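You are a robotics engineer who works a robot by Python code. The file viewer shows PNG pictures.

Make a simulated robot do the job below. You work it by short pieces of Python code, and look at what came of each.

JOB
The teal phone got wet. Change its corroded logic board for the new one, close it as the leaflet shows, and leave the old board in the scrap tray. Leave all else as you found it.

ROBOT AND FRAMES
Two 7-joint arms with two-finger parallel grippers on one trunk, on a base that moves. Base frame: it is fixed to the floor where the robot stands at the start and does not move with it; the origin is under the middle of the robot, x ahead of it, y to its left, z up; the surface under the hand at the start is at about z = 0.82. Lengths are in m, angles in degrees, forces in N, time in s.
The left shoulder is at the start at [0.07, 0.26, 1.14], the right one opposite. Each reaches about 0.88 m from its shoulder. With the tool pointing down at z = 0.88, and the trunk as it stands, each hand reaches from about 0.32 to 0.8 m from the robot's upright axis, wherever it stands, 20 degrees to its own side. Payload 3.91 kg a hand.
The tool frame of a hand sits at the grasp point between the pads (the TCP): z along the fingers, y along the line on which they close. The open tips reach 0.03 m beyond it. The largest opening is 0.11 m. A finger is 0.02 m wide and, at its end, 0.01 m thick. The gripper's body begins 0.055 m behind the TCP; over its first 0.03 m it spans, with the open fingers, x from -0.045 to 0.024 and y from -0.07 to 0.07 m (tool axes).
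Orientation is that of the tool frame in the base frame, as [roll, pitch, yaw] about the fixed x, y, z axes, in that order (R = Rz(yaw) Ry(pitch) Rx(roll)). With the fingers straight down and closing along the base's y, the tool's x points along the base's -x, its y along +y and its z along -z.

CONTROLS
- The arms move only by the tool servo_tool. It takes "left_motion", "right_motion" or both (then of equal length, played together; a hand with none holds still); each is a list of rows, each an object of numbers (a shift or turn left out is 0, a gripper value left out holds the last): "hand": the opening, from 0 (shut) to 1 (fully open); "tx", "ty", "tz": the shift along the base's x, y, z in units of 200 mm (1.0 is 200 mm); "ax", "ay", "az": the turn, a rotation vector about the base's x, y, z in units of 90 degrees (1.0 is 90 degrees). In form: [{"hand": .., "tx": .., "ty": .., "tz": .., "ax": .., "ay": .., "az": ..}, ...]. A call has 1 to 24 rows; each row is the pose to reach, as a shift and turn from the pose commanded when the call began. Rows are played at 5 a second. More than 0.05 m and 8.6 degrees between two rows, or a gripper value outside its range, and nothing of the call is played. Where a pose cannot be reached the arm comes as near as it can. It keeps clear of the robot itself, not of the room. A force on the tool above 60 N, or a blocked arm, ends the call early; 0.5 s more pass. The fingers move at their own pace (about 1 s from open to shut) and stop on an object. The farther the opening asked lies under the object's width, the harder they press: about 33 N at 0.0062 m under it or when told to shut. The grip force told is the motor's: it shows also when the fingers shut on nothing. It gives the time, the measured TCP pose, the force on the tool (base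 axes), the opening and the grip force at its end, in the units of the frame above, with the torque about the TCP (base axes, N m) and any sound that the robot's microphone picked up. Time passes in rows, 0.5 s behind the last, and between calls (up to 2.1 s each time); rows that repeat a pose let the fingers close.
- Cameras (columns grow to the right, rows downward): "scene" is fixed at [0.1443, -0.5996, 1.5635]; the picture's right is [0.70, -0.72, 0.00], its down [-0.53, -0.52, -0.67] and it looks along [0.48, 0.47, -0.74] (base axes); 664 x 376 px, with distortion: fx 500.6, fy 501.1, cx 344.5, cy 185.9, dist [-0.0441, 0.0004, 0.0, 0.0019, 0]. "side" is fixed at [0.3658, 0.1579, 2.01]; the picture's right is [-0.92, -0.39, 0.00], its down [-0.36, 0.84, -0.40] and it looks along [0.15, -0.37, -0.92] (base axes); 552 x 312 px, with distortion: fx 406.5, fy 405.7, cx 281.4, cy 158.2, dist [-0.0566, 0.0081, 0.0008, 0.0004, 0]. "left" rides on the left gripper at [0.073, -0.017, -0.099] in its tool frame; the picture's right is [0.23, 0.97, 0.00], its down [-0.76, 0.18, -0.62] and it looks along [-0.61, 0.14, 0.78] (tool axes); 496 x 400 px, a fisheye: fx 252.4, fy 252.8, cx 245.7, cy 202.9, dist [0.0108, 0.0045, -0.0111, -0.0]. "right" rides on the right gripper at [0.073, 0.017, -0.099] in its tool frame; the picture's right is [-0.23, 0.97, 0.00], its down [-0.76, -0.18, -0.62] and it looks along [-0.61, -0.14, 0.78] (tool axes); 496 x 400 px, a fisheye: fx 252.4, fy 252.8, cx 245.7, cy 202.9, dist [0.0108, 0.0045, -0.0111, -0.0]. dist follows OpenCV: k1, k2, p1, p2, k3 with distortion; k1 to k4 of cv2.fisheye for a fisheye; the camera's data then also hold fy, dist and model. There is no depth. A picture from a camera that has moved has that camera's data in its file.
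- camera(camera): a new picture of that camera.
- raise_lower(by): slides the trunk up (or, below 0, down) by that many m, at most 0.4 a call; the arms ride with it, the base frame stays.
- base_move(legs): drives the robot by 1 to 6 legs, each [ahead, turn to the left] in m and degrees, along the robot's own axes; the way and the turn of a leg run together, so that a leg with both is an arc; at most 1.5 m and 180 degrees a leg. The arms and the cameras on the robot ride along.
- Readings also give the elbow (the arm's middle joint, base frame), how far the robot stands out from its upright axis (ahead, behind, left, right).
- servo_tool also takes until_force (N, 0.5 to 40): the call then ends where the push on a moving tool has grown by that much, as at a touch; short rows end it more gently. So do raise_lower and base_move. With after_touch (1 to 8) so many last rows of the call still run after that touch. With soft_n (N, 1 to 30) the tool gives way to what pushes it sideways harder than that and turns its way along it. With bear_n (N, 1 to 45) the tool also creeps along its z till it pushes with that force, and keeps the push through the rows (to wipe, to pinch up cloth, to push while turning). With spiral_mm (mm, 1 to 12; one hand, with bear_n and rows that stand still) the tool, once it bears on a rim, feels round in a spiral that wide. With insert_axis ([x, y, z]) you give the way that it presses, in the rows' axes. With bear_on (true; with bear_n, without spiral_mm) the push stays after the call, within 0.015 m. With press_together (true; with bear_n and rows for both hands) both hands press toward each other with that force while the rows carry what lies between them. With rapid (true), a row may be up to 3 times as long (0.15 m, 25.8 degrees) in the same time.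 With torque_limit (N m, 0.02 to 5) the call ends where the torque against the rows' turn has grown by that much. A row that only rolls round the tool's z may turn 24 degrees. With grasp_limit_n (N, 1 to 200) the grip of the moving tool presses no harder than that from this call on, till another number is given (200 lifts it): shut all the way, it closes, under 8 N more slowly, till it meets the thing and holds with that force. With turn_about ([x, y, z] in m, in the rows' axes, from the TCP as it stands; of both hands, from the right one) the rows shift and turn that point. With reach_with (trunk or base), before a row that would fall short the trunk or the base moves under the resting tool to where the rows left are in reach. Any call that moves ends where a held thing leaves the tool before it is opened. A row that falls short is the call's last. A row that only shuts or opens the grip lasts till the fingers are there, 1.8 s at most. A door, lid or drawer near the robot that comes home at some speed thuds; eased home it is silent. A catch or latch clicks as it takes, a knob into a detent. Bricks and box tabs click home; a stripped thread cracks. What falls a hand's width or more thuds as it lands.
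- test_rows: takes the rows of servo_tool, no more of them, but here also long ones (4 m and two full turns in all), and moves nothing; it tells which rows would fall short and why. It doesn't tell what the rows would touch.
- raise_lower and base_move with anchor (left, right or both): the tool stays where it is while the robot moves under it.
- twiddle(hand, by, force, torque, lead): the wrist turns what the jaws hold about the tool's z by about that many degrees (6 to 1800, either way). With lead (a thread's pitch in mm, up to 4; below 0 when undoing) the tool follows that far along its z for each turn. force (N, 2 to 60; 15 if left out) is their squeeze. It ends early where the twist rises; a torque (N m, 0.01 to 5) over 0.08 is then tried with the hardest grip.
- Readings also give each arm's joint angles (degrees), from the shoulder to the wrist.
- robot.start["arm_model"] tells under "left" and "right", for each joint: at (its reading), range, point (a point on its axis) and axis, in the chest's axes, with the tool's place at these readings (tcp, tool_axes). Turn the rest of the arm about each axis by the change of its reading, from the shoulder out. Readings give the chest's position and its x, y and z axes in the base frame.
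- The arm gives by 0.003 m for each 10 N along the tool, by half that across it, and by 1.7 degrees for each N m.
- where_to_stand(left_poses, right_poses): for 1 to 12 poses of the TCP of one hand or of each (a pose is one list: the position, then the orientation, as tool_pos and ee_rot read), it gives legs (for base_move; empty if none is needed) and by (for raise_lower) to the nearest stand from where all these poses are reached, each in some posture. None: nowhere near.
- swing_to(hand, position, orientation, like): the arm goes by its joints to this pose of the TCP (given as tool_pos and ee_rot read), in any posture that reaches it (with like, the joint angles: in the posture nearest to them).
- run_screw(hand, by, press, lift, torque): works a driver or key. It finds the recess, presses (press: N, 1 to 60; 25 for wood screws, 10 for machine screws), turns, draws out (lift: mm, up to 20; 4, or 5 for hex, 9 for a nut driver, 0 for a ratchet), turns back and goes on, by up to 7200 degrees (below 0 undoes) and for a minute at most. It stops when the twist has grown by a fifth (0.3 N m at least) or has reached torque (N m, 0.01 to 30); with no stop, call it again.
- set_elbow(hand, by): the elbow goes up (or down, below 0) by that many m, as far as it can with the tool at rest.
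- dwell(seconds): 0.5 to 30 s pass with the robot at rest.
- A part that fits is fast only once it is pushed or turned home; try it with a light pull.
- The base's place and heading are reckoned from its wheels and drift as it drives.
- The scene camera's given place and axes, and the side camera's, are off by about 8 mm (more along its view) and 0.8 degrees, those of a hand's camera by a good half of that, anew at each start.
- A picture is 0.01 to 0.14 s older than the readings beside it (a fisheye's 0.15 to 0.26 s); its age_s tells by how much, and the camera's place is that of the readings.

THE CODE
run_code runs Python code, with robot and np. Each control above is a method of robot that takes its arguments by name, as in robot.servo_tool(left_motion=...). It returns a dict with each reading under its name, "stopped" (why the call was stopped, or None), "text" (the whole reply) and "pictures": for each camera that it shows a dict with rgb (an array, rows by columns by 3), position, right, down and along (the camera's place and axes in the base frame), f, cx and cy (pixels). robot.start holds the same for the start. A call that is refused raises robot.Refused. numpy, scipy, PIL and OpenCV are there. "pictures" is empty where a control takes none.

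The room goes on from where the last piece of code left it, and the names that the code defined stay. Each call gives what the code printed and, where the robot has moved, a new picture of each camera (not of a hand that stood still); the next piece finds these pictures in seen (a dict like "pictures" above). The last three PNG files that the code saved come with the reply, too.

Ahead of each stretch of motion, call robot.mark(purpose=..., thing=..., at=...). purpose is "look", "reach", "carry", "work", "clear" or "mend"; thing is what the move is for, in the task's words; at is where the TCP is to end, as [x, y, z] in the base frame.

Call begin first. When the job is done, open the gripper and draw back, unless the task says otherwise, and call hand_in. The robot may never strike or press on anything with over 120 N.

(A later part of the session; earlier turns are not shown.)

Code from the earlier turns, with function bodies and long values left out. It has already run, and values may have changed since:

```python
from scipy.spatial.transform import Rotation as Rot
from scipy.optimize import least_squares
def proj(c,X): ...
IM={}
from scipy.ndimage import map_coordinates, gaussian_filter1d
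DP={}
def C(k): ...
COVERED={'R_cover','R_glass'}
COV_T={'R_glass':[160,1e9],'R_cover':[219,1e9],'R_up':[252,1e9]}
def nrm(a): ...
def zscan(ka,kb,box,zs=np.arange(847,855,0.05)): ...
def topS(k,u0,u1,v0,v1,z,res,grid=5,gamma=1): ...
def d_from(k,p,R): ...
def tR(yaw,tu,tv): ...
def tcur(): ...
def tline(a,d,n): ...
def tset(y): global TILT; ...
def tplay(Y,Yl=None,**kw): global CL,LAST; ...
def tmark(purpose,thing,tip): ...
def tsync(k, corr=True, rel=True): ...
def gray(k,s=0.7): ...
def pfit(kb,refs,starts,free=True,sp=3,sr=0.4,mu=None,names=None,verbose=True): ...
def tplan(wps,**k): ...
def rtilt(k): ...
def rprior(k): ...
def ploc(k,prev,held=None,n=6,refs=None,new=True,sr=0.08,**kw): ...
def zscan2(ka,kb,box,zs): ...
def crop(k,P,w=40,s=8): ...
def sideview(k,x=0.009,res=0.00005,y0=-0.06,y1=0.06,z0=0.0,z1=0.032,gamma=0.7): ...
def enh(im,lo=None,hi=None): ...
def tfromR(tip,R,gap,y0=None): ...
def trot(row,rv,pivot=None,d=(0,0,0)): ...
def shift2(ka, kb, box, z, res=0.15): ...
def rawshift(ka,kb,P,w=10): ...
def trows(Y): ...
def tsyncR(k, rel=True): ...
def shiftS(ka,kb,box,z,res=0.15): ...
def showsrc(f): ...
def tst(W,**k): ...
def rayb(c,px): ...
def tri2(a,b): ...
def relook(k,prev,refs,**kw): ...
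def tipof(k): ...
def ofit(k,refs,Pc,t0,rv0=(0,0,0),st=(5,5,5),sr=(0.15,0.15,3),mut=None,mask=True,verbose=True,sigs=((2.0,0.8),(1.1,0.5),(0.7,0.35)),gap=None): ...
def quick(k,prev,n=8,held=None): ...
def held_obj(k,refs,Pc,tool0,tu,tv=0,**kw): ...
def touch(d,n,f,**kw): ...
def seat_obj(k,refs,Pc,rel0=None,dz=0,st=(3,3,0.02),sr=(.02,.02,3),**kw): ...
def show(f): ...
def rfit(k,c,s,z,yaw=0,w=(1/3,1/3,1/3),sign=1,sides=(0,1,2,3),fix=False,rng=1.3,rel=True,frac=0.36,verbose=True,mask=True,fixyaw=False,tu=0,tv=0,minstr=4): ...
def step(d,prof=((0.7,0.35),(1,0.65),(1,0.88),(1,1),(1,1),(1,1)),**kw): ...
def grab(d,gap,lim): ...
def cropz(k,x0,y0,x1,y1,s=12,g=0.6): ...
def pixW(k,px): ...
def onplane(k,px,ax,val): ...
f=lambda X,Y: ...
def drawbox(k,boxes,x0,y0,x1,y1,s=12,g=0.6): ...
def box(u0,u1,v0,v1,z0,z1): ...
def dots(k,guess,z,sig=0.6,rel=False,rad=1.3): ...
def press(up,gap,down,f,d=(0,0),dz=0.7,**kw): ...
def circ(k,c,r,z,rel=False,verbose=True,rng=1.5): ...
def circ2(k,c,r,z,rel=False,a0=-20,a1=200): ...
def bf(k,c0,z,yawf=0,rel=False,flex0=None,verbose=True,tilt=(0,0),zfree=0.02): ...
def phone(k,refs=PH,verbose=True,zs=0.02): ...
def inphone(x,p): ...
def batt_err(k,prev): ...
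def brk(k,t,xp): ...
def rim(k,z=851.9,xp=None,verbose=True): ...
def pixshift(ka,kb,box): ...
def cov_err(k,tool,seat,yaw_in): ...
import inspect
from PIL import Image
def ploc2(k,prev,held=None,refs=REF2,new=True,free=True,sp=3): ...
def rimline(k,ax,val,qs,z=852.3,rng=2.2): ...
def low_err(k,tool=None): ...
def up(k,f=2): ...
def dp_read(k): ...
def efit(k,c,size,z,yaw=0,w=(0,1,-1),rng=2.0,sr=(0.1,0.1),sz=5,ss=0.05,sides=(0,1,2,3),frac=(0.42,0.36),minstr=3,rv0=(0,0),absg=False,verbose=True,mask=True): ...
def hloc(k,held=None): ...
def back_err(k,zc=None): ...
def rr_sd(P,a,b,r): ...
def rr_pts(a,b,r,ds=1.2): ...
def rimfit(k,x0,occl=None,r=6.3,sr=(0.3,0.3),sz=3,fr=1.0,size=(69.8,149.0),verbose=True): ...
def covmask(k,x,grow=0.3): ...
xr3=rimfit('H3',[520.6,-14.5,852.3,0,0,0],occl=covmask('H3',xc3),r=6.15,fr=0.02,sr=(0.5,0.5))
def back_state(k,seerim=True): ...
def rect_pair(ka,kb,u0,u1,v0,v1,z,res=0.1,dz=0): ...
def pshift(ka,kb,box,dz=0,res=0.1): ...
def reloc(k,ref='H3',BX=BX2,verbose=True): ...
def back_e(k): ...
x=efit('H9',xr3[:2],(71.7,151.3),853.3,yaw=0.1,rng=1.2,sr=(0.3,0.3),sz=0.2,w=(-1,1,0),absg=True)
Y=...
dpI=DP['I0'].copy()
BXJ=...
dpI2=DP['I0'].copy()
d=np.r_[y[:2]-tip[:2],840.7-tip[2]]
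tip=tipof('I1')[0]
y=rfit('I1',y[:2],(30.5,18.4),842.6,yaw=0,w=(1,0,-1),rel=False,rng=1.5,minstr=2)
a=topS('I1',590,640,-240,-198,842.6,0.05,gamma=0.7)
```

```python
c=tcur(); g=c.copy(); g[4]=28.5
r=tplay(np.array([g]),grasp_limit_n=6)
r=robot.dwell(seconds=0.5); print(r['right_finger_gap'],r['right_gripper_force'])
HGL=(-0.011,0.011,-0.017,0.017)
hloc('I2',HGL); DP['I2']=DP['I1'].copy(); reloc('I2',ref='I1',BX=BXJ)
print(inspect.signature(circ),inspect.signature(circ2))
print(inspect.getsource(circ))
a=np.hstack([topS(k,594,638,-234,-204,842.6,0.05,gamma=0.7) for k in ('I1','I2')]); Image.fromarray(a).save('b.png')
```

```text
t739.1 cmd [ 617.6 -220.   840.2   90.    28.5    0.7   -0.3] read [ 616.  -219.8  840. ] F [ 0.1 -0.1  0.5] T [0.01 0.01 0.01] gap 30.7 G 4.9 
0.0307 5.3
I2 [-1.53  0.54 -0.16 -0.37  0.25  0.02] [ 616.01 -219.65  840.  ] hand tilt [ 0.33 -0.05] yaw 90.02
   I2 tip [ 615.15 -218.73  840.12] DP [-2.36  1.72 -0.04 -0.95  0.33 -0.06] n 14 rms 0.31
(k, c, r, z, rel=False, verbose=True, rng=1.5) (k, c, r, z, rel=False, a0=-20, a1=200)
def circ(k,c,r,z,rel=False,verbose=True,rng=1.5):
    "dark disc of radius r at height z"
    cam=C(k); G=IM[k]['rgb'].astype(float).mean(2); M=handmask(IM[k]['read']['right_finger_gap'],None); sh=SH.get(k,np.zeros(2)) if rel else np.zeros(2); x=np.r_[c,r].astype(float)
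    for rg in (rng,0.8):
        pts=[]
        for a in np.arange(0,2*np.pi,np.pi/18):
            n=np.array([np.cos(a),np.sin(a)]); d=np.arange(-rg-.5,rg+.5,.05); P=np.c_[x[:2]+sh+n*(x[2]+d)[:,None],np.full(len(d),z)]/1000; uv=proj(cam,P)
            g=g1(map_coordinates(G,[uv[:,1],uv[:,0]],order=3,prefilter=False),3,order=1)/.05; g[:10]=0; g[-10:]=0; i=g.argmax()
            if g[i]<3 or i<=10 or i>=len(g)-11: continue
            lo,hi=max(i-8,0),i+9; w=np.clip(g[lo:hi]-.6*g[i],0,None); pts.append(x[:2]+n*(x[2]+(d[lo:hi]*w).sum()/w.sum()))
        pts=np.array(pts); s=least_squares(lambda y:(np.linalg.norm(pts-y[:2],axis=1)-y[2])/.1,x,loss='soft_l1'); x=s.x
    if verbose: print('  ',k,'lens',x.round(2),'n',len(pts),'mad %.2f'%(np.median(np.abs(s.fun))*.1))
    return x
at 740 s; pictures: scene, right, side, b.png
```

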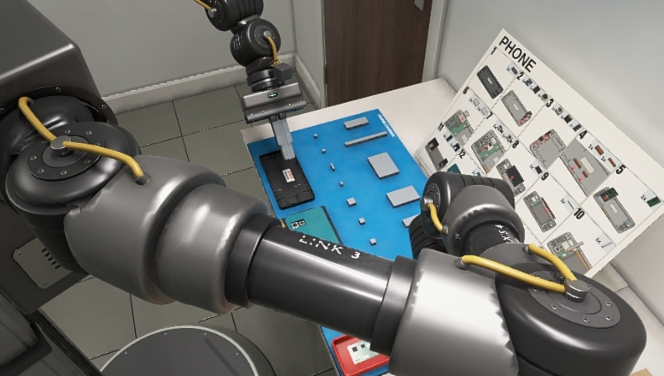

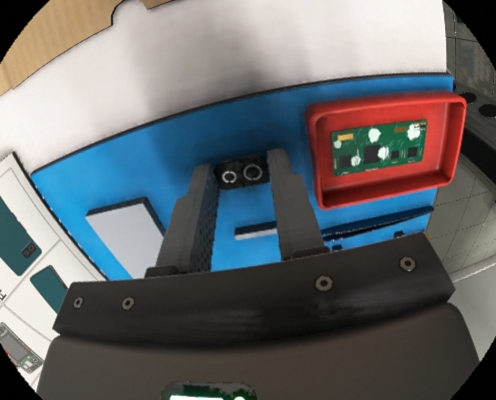

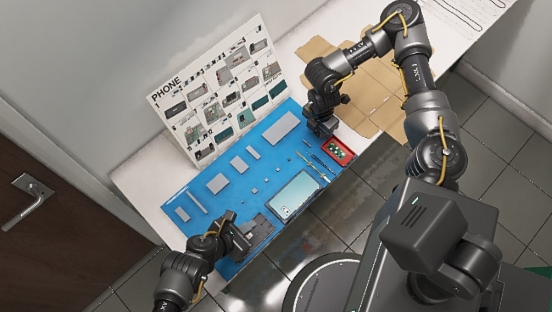

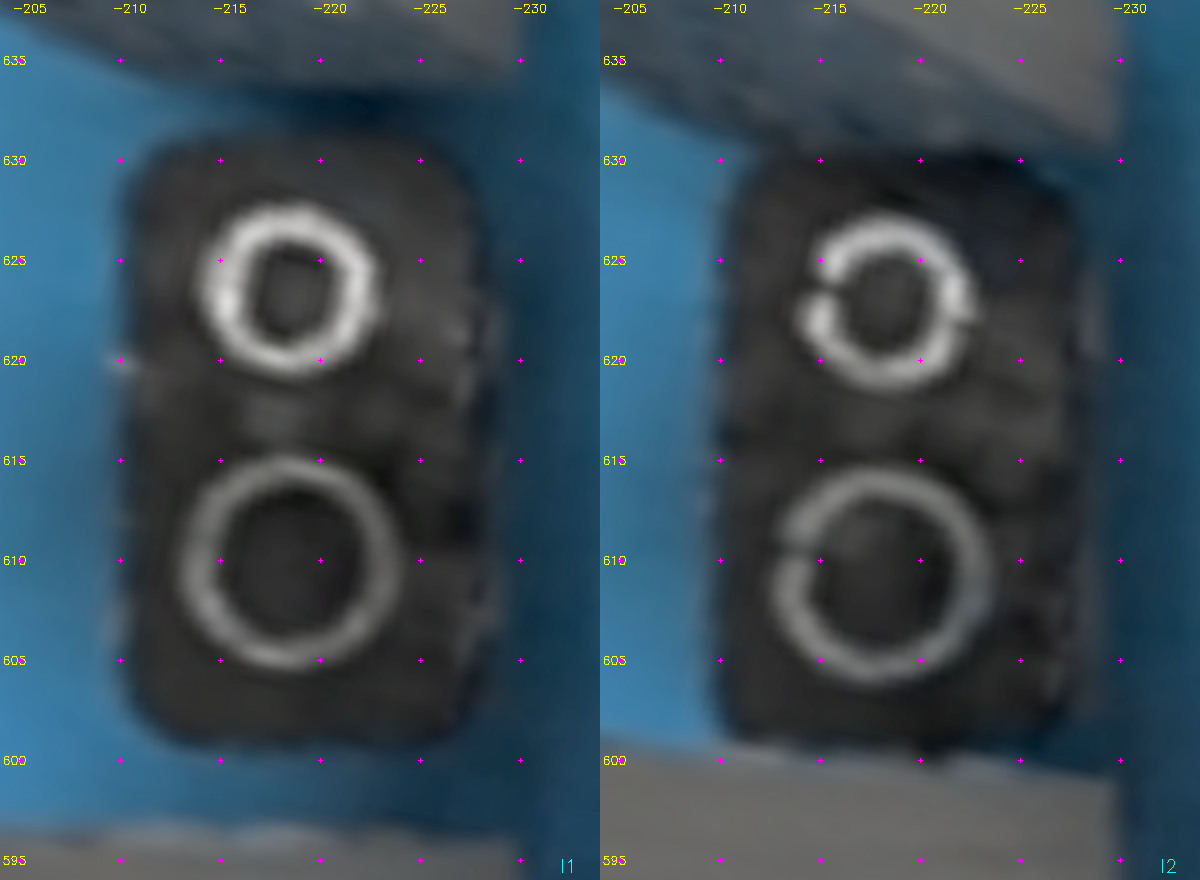

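```python
def ring(k,c,r,z,verbose=False):
    cam=C(k); G=IM[k]['rgb'].astype(float).mean(2); x=np.r_[c,r].astype(float)
    for rg in (1.8,1.3,1.2):
        pts=[]
        for a in np.arange(0,2*np.pi,np.pi/18):
            n=np.array([np.cos(a),np.sin(a)]); d=np.arange(-rg,rg,.05); P=np.c_[x[:2]+n*(x[2]+d)[:,None],np.full(len(d),z)]/1000; uv=proj(cam,P)
            p=map_coordinates(G,[uv[:,1],uv[:,0]],order=3,prefilter=False); i=p.argmax(); base=max(p[0],p[-1])
            if i<4 or i>len(d)-5 or p[i]-base<6: continue
            w=np.clip(p-(p[i]+base)/2,0,None); pts.append(x[:2]+n*(x[2]+(d*w).sum()/w.sum()))
        pts=np.array(pts); s=least_squares(lambda y:(np.linalg.norm(pts-y[:2],axis=1)-y[2])/.1,x,loss='soft_l1'); x=s.x
    if verbose: print('  ',k,'ring',x.round(2),len(pts))
    return x
for k in ['I0','I1','I2']:
    a=ring(k,(609.6,-218.4),4.5,842.7); b=ring(k,(623.3,-218.4),3.3,842.7); tip,Rh=tipof(k); m=np.r_[(a[:2]+b[:2])/2,842.7]
    print(k,a.round(2),b.round(2),'mid-tip',(m-tip).round(2),'tool',(Rh.T@(m-tip)).round(2))
for k in ['b0','b1','h0','h1','g9']:
    try:
        if k not in DP: DP[k]=np.zeros(6)
        x=efit(k,(520.5,-14.1),(71.7,151.3),853.2,yaw=0,rng=2.0,sr=(0.3,0.3),w=(-1,1,0),absg=True)
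        R=Rot.from_rotvec(np.radians(x[3:6])).as_matrix(); zz=(x[:3]+R@[-16,52.4,1.5])[2]
        a=ring(k,x[:2]+[-22.7,52.4],4.5,zz); b=ring(k,x[:2]+[-9,52.4],3.3,zz)
        print(k,'big',(R.T@(np.r_[a[:2],zz]-x[:3])).round(2),'small',(R.T@(np.r_[b[:2],zz]-x[:3])).round(2),a[2].round(2),b[2].round(2))
    except Exception as e: print(k,'ERR',e)
Image.fromarray(np.hstack([up('h0'),up('h2')])).save('a.png')
```

```text
I0 [ 610.2  -218.56    4.57] [ 623.74 -218.53    3.39] mid-tip [ 4.04 -2.07 -5.84] tool [ 1.99 -4.08  5.84]
I1 [ 609.92 -218.59    4.63] [ 623.43 -218.58    3.33] mid-tip [1.34 0.17 2.88] tool [-0.16 -1.34 -2.88]
I2 [ 609.24 -218.15    4.59] [ 622.79 -218.38    3.35] mid-tip [0.87 0.46 2.58] tool [-0.45 -0.87 -2.59]
   b0 c [520.54 -14.22 853.15] rot [ 0.01  0.25 -0.24] size [ 71.7 151.3] n [100, 47, 100, 47] mad 0.09 | c-tip [ 0.03 -0.51 -5.31] tool [ 0.52 -0.02  5.31]
b0 big [-22.93  53.03   1.47] small [-9.5  52.92  1.53] 4.54 3.28
   b1 c [520.35 -14.3  852.64] rot [-0.09  0.    0.03] size [ 71.7 151.3] n [78, 13, 70, 47] mad 0.06 | c-tip [-0.28 -0.71  1.3 ] tool [ 0.7   0.28 -1.31]
b1 big [-23.03  53.09   1.5 ] small [-9.55 52.96  1.5 ] 4.54 3.23
   h0 c [520.66 -17.66 856.07] rot [-0.03 -0.02 -0.13] size [ 71.7 151.3] n [93, 6, 58, 0] mad 0.10 | c-tip [ 17.92 -54.64  -0.76] tool [ 54.67 -17.81   0.68]
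h0 big [-23.28  53.9    1.5 ] small [-10.15  53.9    1.5 ] 4.46 3.3
   h1 c [520.7  -14.76 855.89] rot [-0.01  0.   -0.11] size [ 71.7 151.3] n [92, 5, 55, 0] mad 0.11 | c-tip [ 16.46 -53.79   2.79] tool [ 53.82 -16.35  -2.85]
h1 big [-23.27  51.11   1.5 ] small [-10.14  51.12   1.5 ] 4.44 3.29
   g9 c [520.45 -14.1  856.71] rot [ 0.06 -0.01 -0.17] size [ 71.7 151.3] n [100, 0, 61, 0] mad 0.11 | c-tip [ 15.81 -53.27  -2.69] tool [ 53.3  -15.72   2.68]
g9 ERR operands could not be broadcast together with shapes (0,) (2,)
at 740 s; pictures: a.png
```

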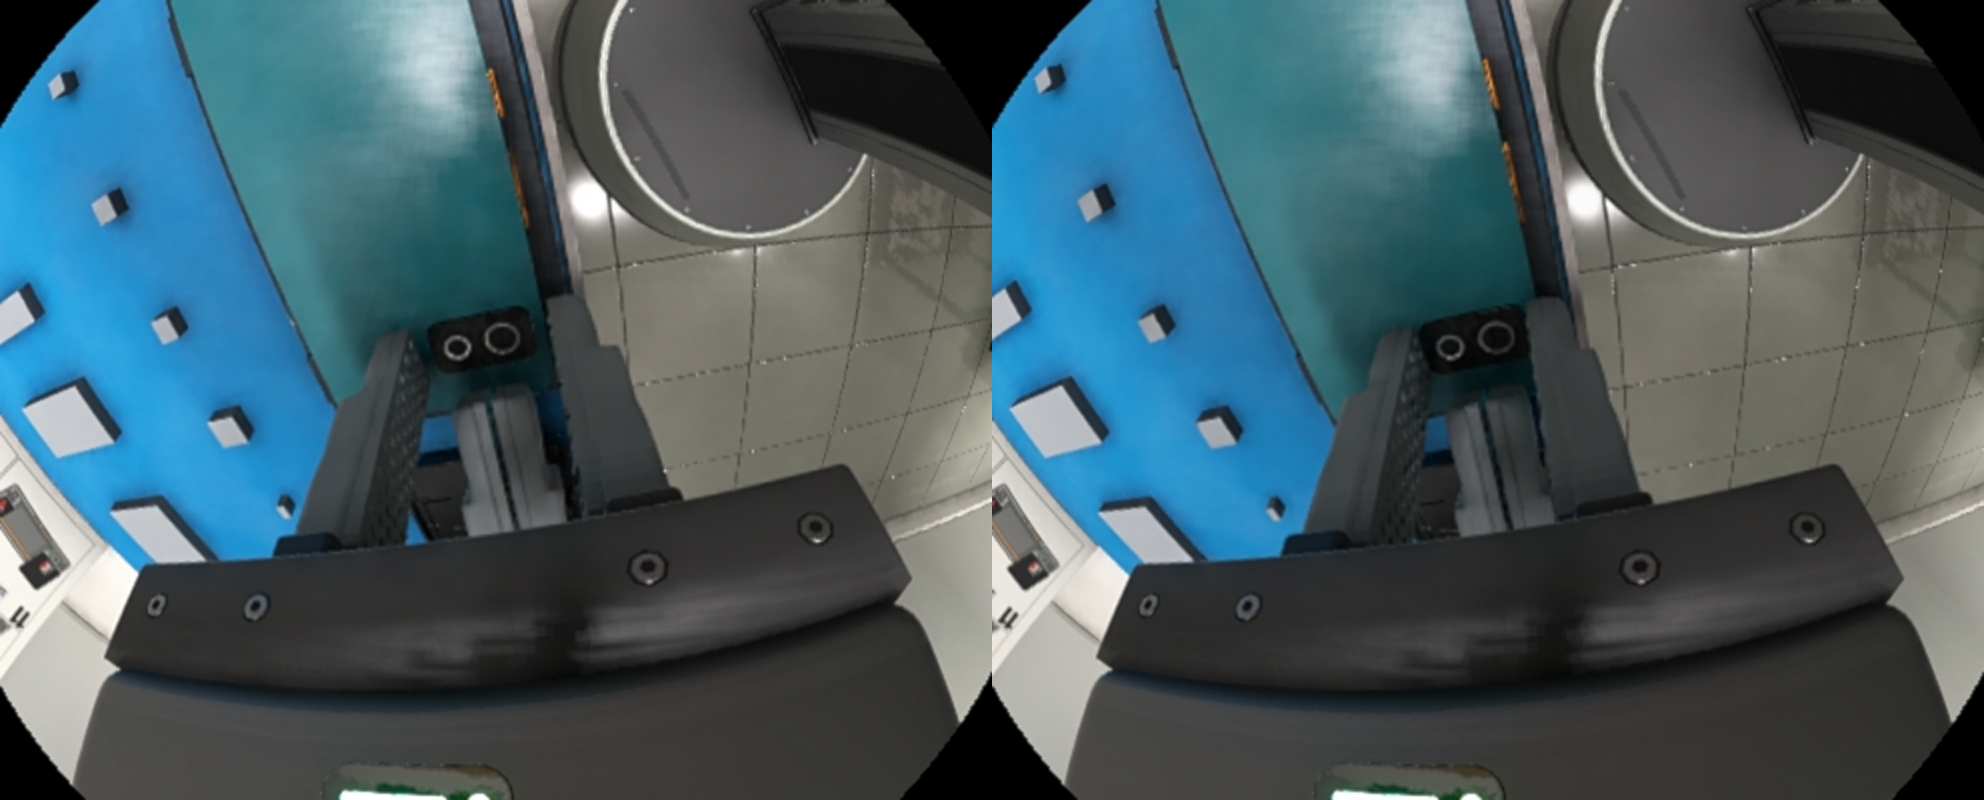

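```python
GTOOL=np.array([-0.05,-0.77,-3.3]); GSEAT=np.array([-16.2,52.6])
tmark('carry','camera glass',[503.7,38,853.5])
Y=tplan([[616.5,-218,849,90,28.5,0.7,-0.3],[602,-185,864,90,28.5,0.6,-0.3],[555,-75,873,90,28.5,0.6,-0.3],[513,18,866,90,28.5,0.5,-0.3],[507,33.5,859.5,90,28.5,0.5,-0.3]],vmax=27,hold=2)
print(len(Y)); print(robot.test_rows(right_motion=trows(Y))['text'][:300])
r=tplay(Y)
COV_T['R_glass'][1]=r['time_s']-2; COVERED.discard('R_glass')
hloc('I3',HGL)
Image.fromarray(up('I3',3)).save('a.png')
a=np.hstack([topS(k,470,720,-60,110,843,0.2,gamma=0.7,grid=20) for k in ('H8','I3')]); Image.fromarray(a).save('b.png')
```

```text
15
every row is in reach
t742.9 cmd [507.   33.5 859.5  90.   28.5   0.5  -0.3] read [504.8  32.3 857.4] F [-0.1  0.3 -0.5] T [-0.01  0.01  0.01] gap 30.7 G 5.0 
I3 [-2.09 -0.96 -2.1  -0.17  0.25  0.02] [504.81  32.46 857.4 ] hand tilt [ 0.33 -0.05] yaw 90.02
at 743 s; pictures: scene, right, side, a.png, b.png
```

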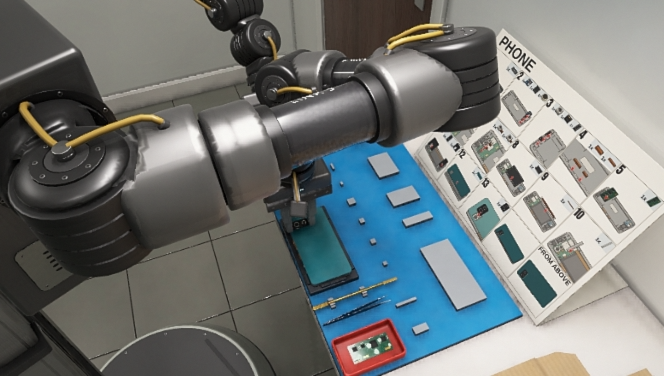

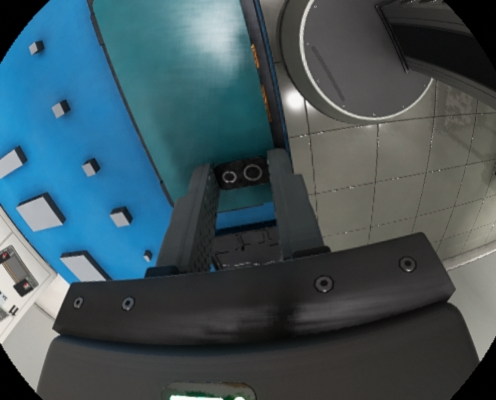

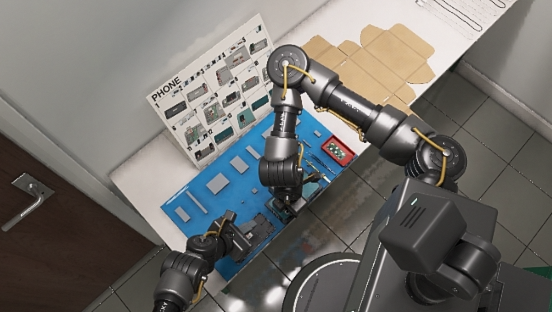

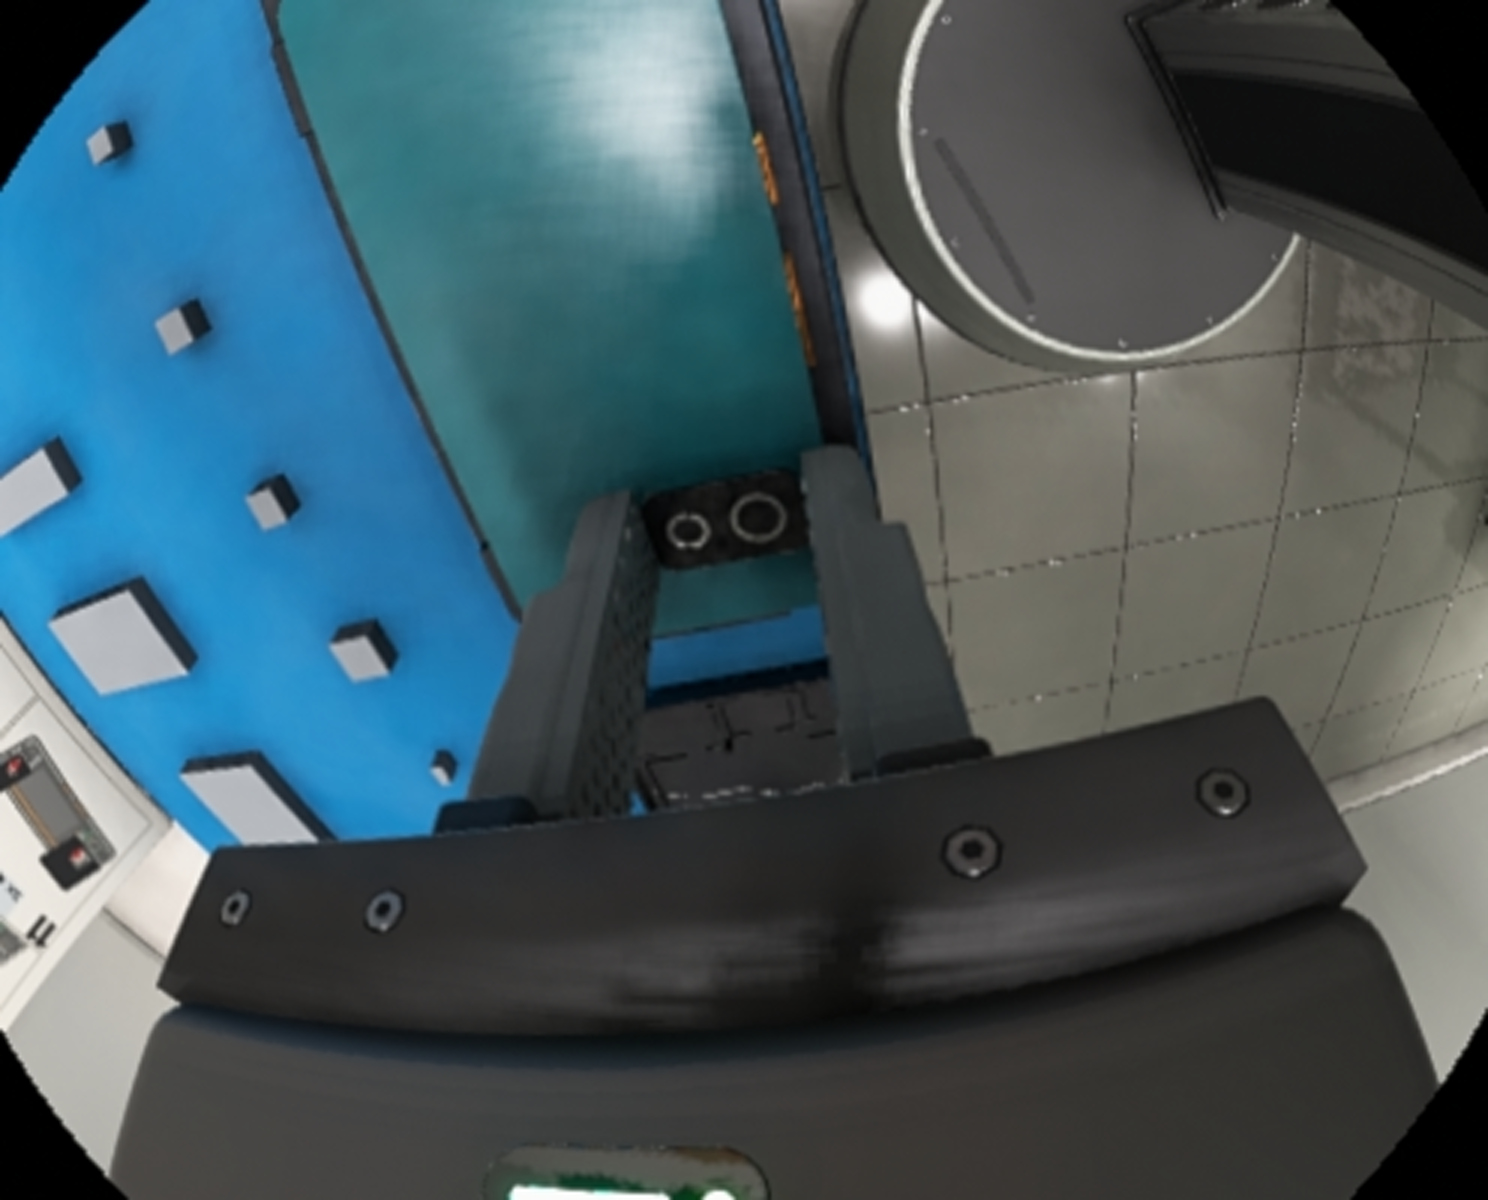

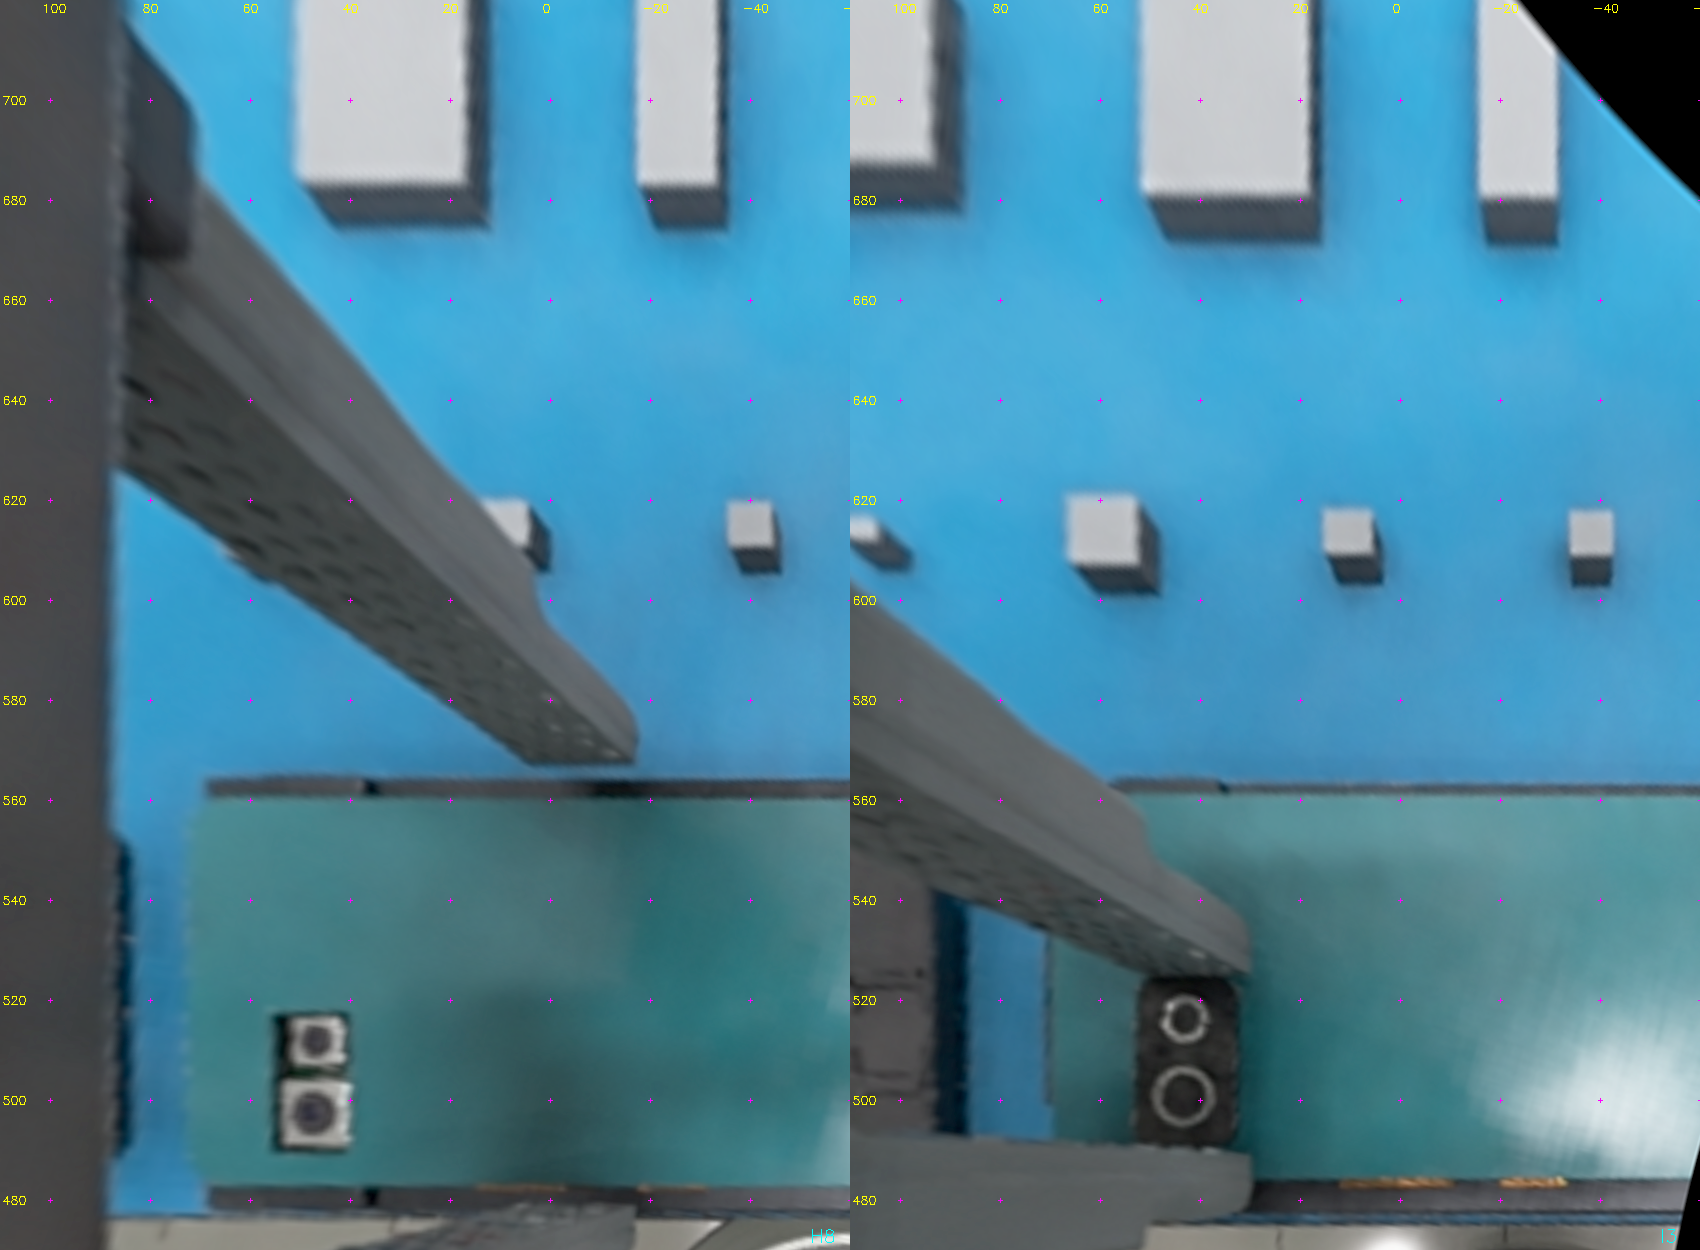

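```python
print(DP['h0'],tipof('h0')[0])
BXG={'s1':(603,628,-100,-77,841),'s2':(603,628,-52,-28,841),'s3':(603,628,-2,21,841),'s4':(600,630,46,74,841),'Rlow':(672,700,-38,-10,841),'Rup':(672,700,10,58,841),'Rbat':(678,705,86,112,841),'edge-u':(473,480,-60,10,838),'blk':(558.5,566,-86,-58,847)}
PHB={'btn1':(481.5,487.5,-40,-29,851.5),'btn2':(481.5,487.5,-29,-18,851.5),'btn3':(481.5,487.5,2,13,851.5),'side-u':(482,489,-75,-42,853),'side+u':(551,558,-50,20,853.2),'end':(492,499,57,66,853.2)}
def glass_e(k,show=True):
    tip,Rh=reloc(k,ref='h0',BX=BXG)
    S={n:pshift('h0',k,b) for n,b in PHB.items()}; print('   ',{n:s.round(2).tolist() for n,s in S.items()})
    return tip,Rh,S
for n,b in BXG.items(): print(n,pshift('h0','I3',b).round(2))
tip,Rh,S=glass_e('I3')
for n,b in BXG.items(): print(n,pshift('h0','I3',b).round(2))
a=np.vstack([topS(k,475,565,-80,75,853.2,0.1,gamma=0.7,grid=10) for k in ('h0','I3')]); Image.fromarray(a).save('b.png')
for k in ['h0']:
    a=ring(k,(497.5,38),4.5,855.0); b=ring(k,(511,38),3.3,855.0); print(k,a.round(2),b.round(2))
p=tip+Rh@GTOOL; a=ring('I3',p[:2]-[6.77,0],4.5,p[2]); b=ring('I3',p[:2]+[6.77,0],3.3,p[2]); print(p,a.round(2),b.round(2))
```

```text
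[-0.80714719 -1.04783973  0.32292175  0.04608058  0.10789146  0.11673347] [502.74575586  36.97221873 856.82297416]
s1 [-0.72  1.35  0.98]
s2 [-0.6   0.96  1.  ]
s3 [-0.4   0.76  0.99]
s4 [-0.23  0.67  0.99]
Rlow [-0.86  1.07  0.99]
Rup [-0.57  0.89  1.  ]
Rbat [-0.08  0.88  1.  ]
edge-u [ 0.22 -4.    0.8 ]
blk [-0.71  1.28  0.92]
   I3 tip [504.81  31.42 858.14] DP [-2.03 -1.92 -1.35 -0.36  0.38  0.06] n 15 rms 0.53
    {'btn1': [-0.52, 0.25, 0.86], 'btn2': [-0.51, 1.35, 0.88], 'btn3': [-0.51, -0.0, 0.94], 'side-u': [-0.36, -5.07, 1.0], 'side+u': [-0.16, -0.04, 0.94], 'end': [-6.2, -0.74, 0.98]}
s1 [0.13 0.05 0.97]
s2 [ 0.08 -0.04  0.99]
s3 [ 0.1  -0.05  0.99]
s4 [ 0.09 -0.06  0.99]
Rlow [-0.11  0.16  0.99]
Rup [-0.14  0.09  1.  ]
Rbat [-0.02  0.03  1.  ]
edge-u [ 0.15 -5.24  0.78]
blk [-0.21  0.04  0.92]
h0 [497.79  37.76   4.56] [511.18  37.73   3.37]
[505.58395489  31.46562055 861.44337461] [498.86  31.61   4.57] [512.29  31.35   3.31]
at 743 s; pictures: b.png
```

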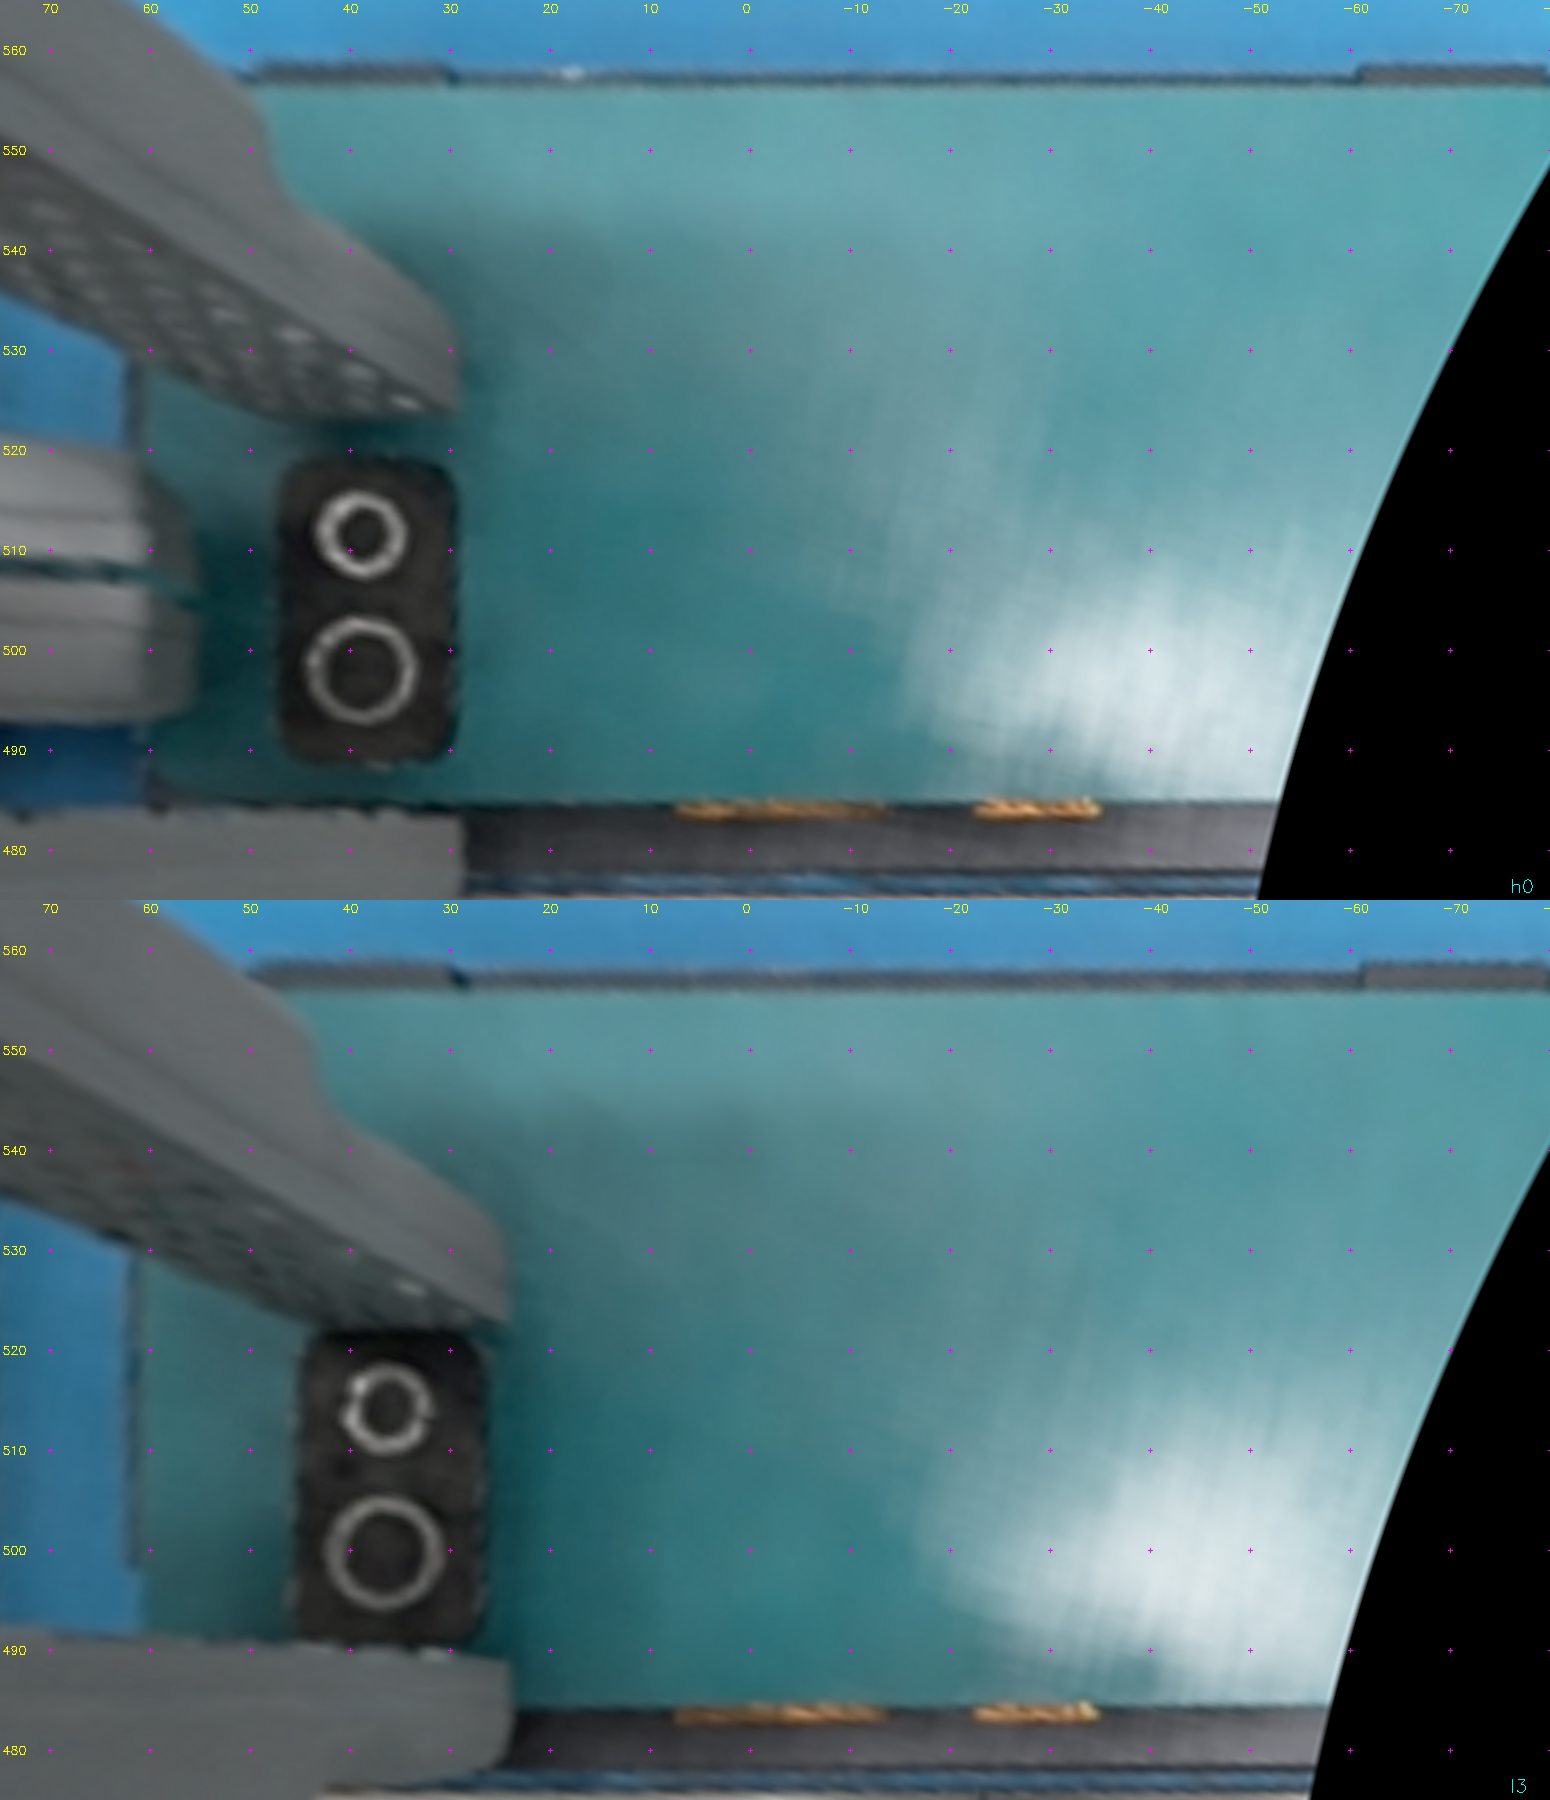

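```python
GT=np.array([504.02,37.9])
r=step([-0.7,4.5,-3.1,0,0,-0.1,0])
def gl(k):
    hloc(k,HGL); tip,Rh=reloc(k,ref='h0',BX=BXG); p=tip+Rh@GTOOL
    a=ring(k,p[:2]-[6.77,0],4.5,p[2]); b=ring(k,p[:2]+[6.77,0],3.3,p[2]); m=(a[:2]+b[:2])/2
    print('   glass err',(p[:2]-GT).round(2),(m-GT).round(2),'tip z %.2f'%tip[2],'btn',pshift('h0',k,PHB['btn1']).round(2),pshift('h0',k,PHB['btn3']).round(2))
gl('I4')
```

```text
t744.1 cmd [506.3  38.  856.4  90.   28.5   0.4  -0.3] read [504.7  39.  855.8] F [ 0.1 -0.3  0.2] T [0.   0.02 0.  ] gap 30.7 G 5.6 
I4 [-1.45  1.12 -0.6  -0.77 -0.05  0.02] [504.88  38.78 855.8 ] hand tilt [-0.37 -0.35] yaw 90.02
   I4 tip [504.9   37.15 855.39] DP [-1.32 -0.49 -1.01 -0.83  0.16  0.07] n 16 rms 0.43
   glass err [ 1.65 -0.67] [ 1.65 -0.66] tip z 855.39 btn [-0.54  0.03  0.93] [-0.39 -0.22  0.89]
at 744 s; pictures: scene, right, side
```

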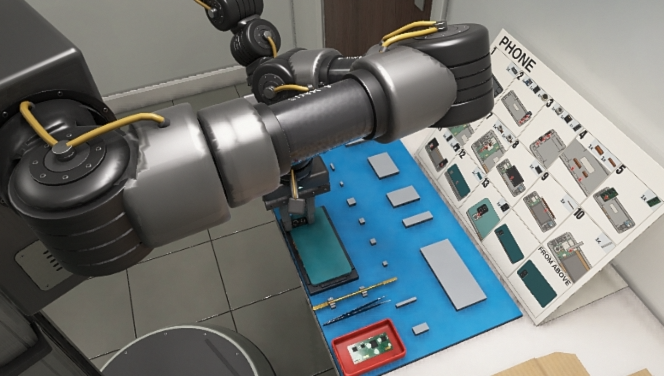

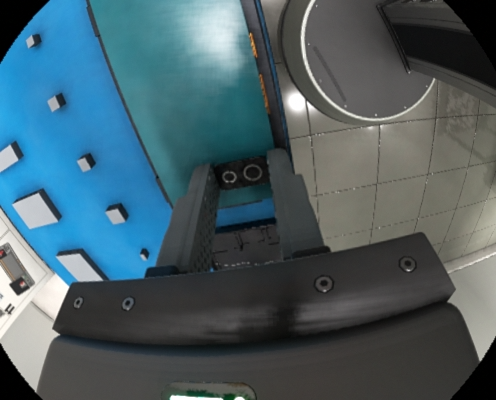

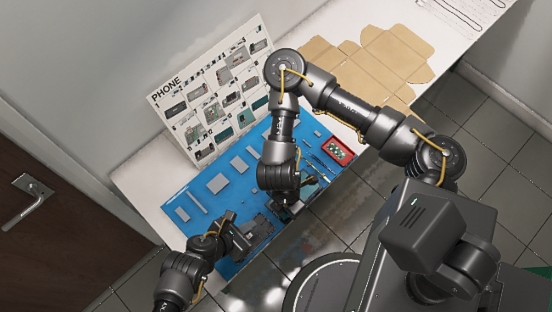

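```python
r=step([-1.45,0.55,-1.6,0,0,0,0])
gl('I5')
```

```text
t745.4 cmd [504.8  38.6 854.8  90.   28.5   0.4  -0.3] read [504.6  39.4 854.6] F [ 0.2 -0.2  0.4] T [ 0.05 -0.01  0.  ] gap 30.7 G 4.8 
I5 [-0.06  0.97 -0.2  -0.77 -0.05  0.02] [504.81  39.19 854.6 ] hand tilt [-0.37 -0.35] yaw 90.02
   I5 tip [503.92  37.73 855.33] DP [-0.86 -0.46  0.53 -0.85  0.17  0.09] n 16 rms 0.44
   glass err [ 0.66 -0.1 ] [ 0.67 -0.08] tip z 855.33 btn [-0.54  0.36  0.97] [-0.63  0.67  0.96]
at 745 s; pictures: scene, side
```

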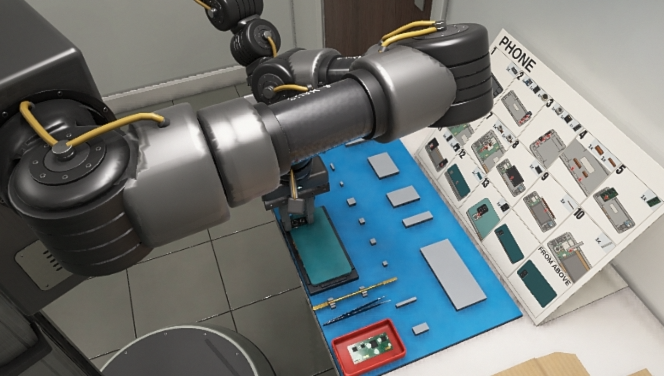

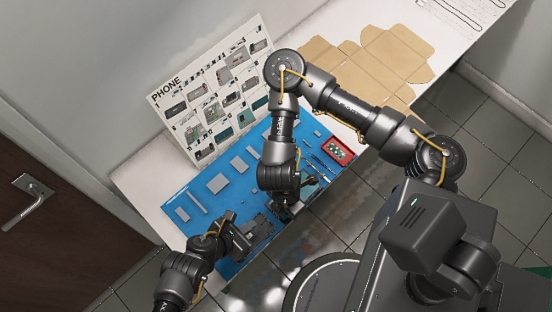

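```python
r=step([-0.45,0.1,-1.3,0,0,0,0],prof=((0.5,0.5),(1,1),(1,1),(1,1)))
gl('I6')
```

```text
t746.3 cmd [504.4  38.6 853.5  90.   28.5   0.4  -0.3] read [502.9  39.5 852.6] F [-0.2 -0.1  0. ] T [ 0.02 -0.   -0.03] gap 30.7 G 5.0 
I6 [-1.3   1.03 -0.9  -0.77 -0.05  0.02] [503.12  39.35 852.6 ] hand tilt [-0.37 -0.35] yaw 90.02
   I6 tip [503.24  38.13 854.  ] DP [-1.13 -0.11  0.5  -0.95  0.07  0.05] n 16 rms 0.60
   glass err [-0.02  0.31] [-0.02  0.33] tip z 854.00 btn [-0.61  0.17  0.94] [-0.6   0.38  0.91]
at 746 s; pictures: scene, side
```

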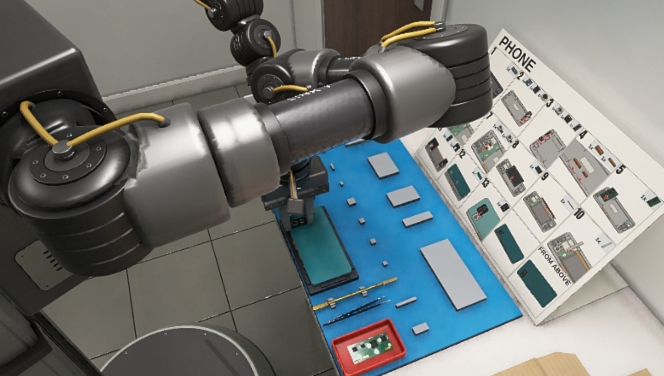

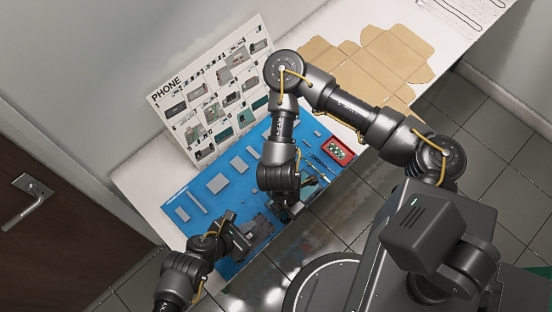

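```python
tmark('clear','camera glass',[503.6,38,858.5])
c=tcur()
Y=np.array([c+[0,0,0,0,6.5,0,0]]*3+[c+[0,0,1.5,0,6.5,0.1,0],c+[0.1,-0.1,3.5,0,6.5,0.2,0],c+[0.2,-0.2,4.8,0,6.5,0.3,0],c+[0.2,-0.2,4.8,0,6.5,0.3,0]])
r=tplay(Y,grasp_limit_n=200)
hloc('I7'); tip,Rh=reloc('I7',ref='h0',BX=BXG)
a=ring('I7',GT-[6.7,0],4.5,855.0); b=ring('I7',GT+[6.7,0],3.3,855.0); print(a.round(2),b.round(2),'err',((a+b)[:2]/2-GT).round(2),'yaw %.2f'%np.degrees(np.arctan2(b[1]-a[1],b[0]-a[0])))
print('btn',pshift('h0','I7',PHB['btn1']).round(2),pshift('h0','I7',PHB['btn3']).round(2))
a=np.hstack([topS(k,478,530,18,66,855,0.06,gamma=0.7,grid=5) for k in ('h0','I7')]); Image.fromarray(a).save('b.png')
```

```text
t748.1 cmd [504.6  38.4 858.3  90.   35.    0.7  -0.3] read [503.2  38.2 857.9] F [0.2 0.1 1. ] T [-0.    0.01  0.  ] gap 34.6 G 0.0 
I7 [-1.3   0.11 -0.4  -0.37  0.25  0.02] [503.19  38.4  857.9 ] hand tilt [ 0.33 -0.05] yaw 90.02
   I7 tip [503.25  36.98 857.78] DP [-1.14 -1.26 -0.52 -0.48  0.48  0.12] n 16 rms 0.37
[497.06  37.69   4.57] [510.53  37.67   3.36] err [-0.22 -0.22] yaw -0.07
btn [-0.58  0.05  0.92] [-0.53  0.47  0.96]
at 748 s; pictures: scene, right, side, b.png
```

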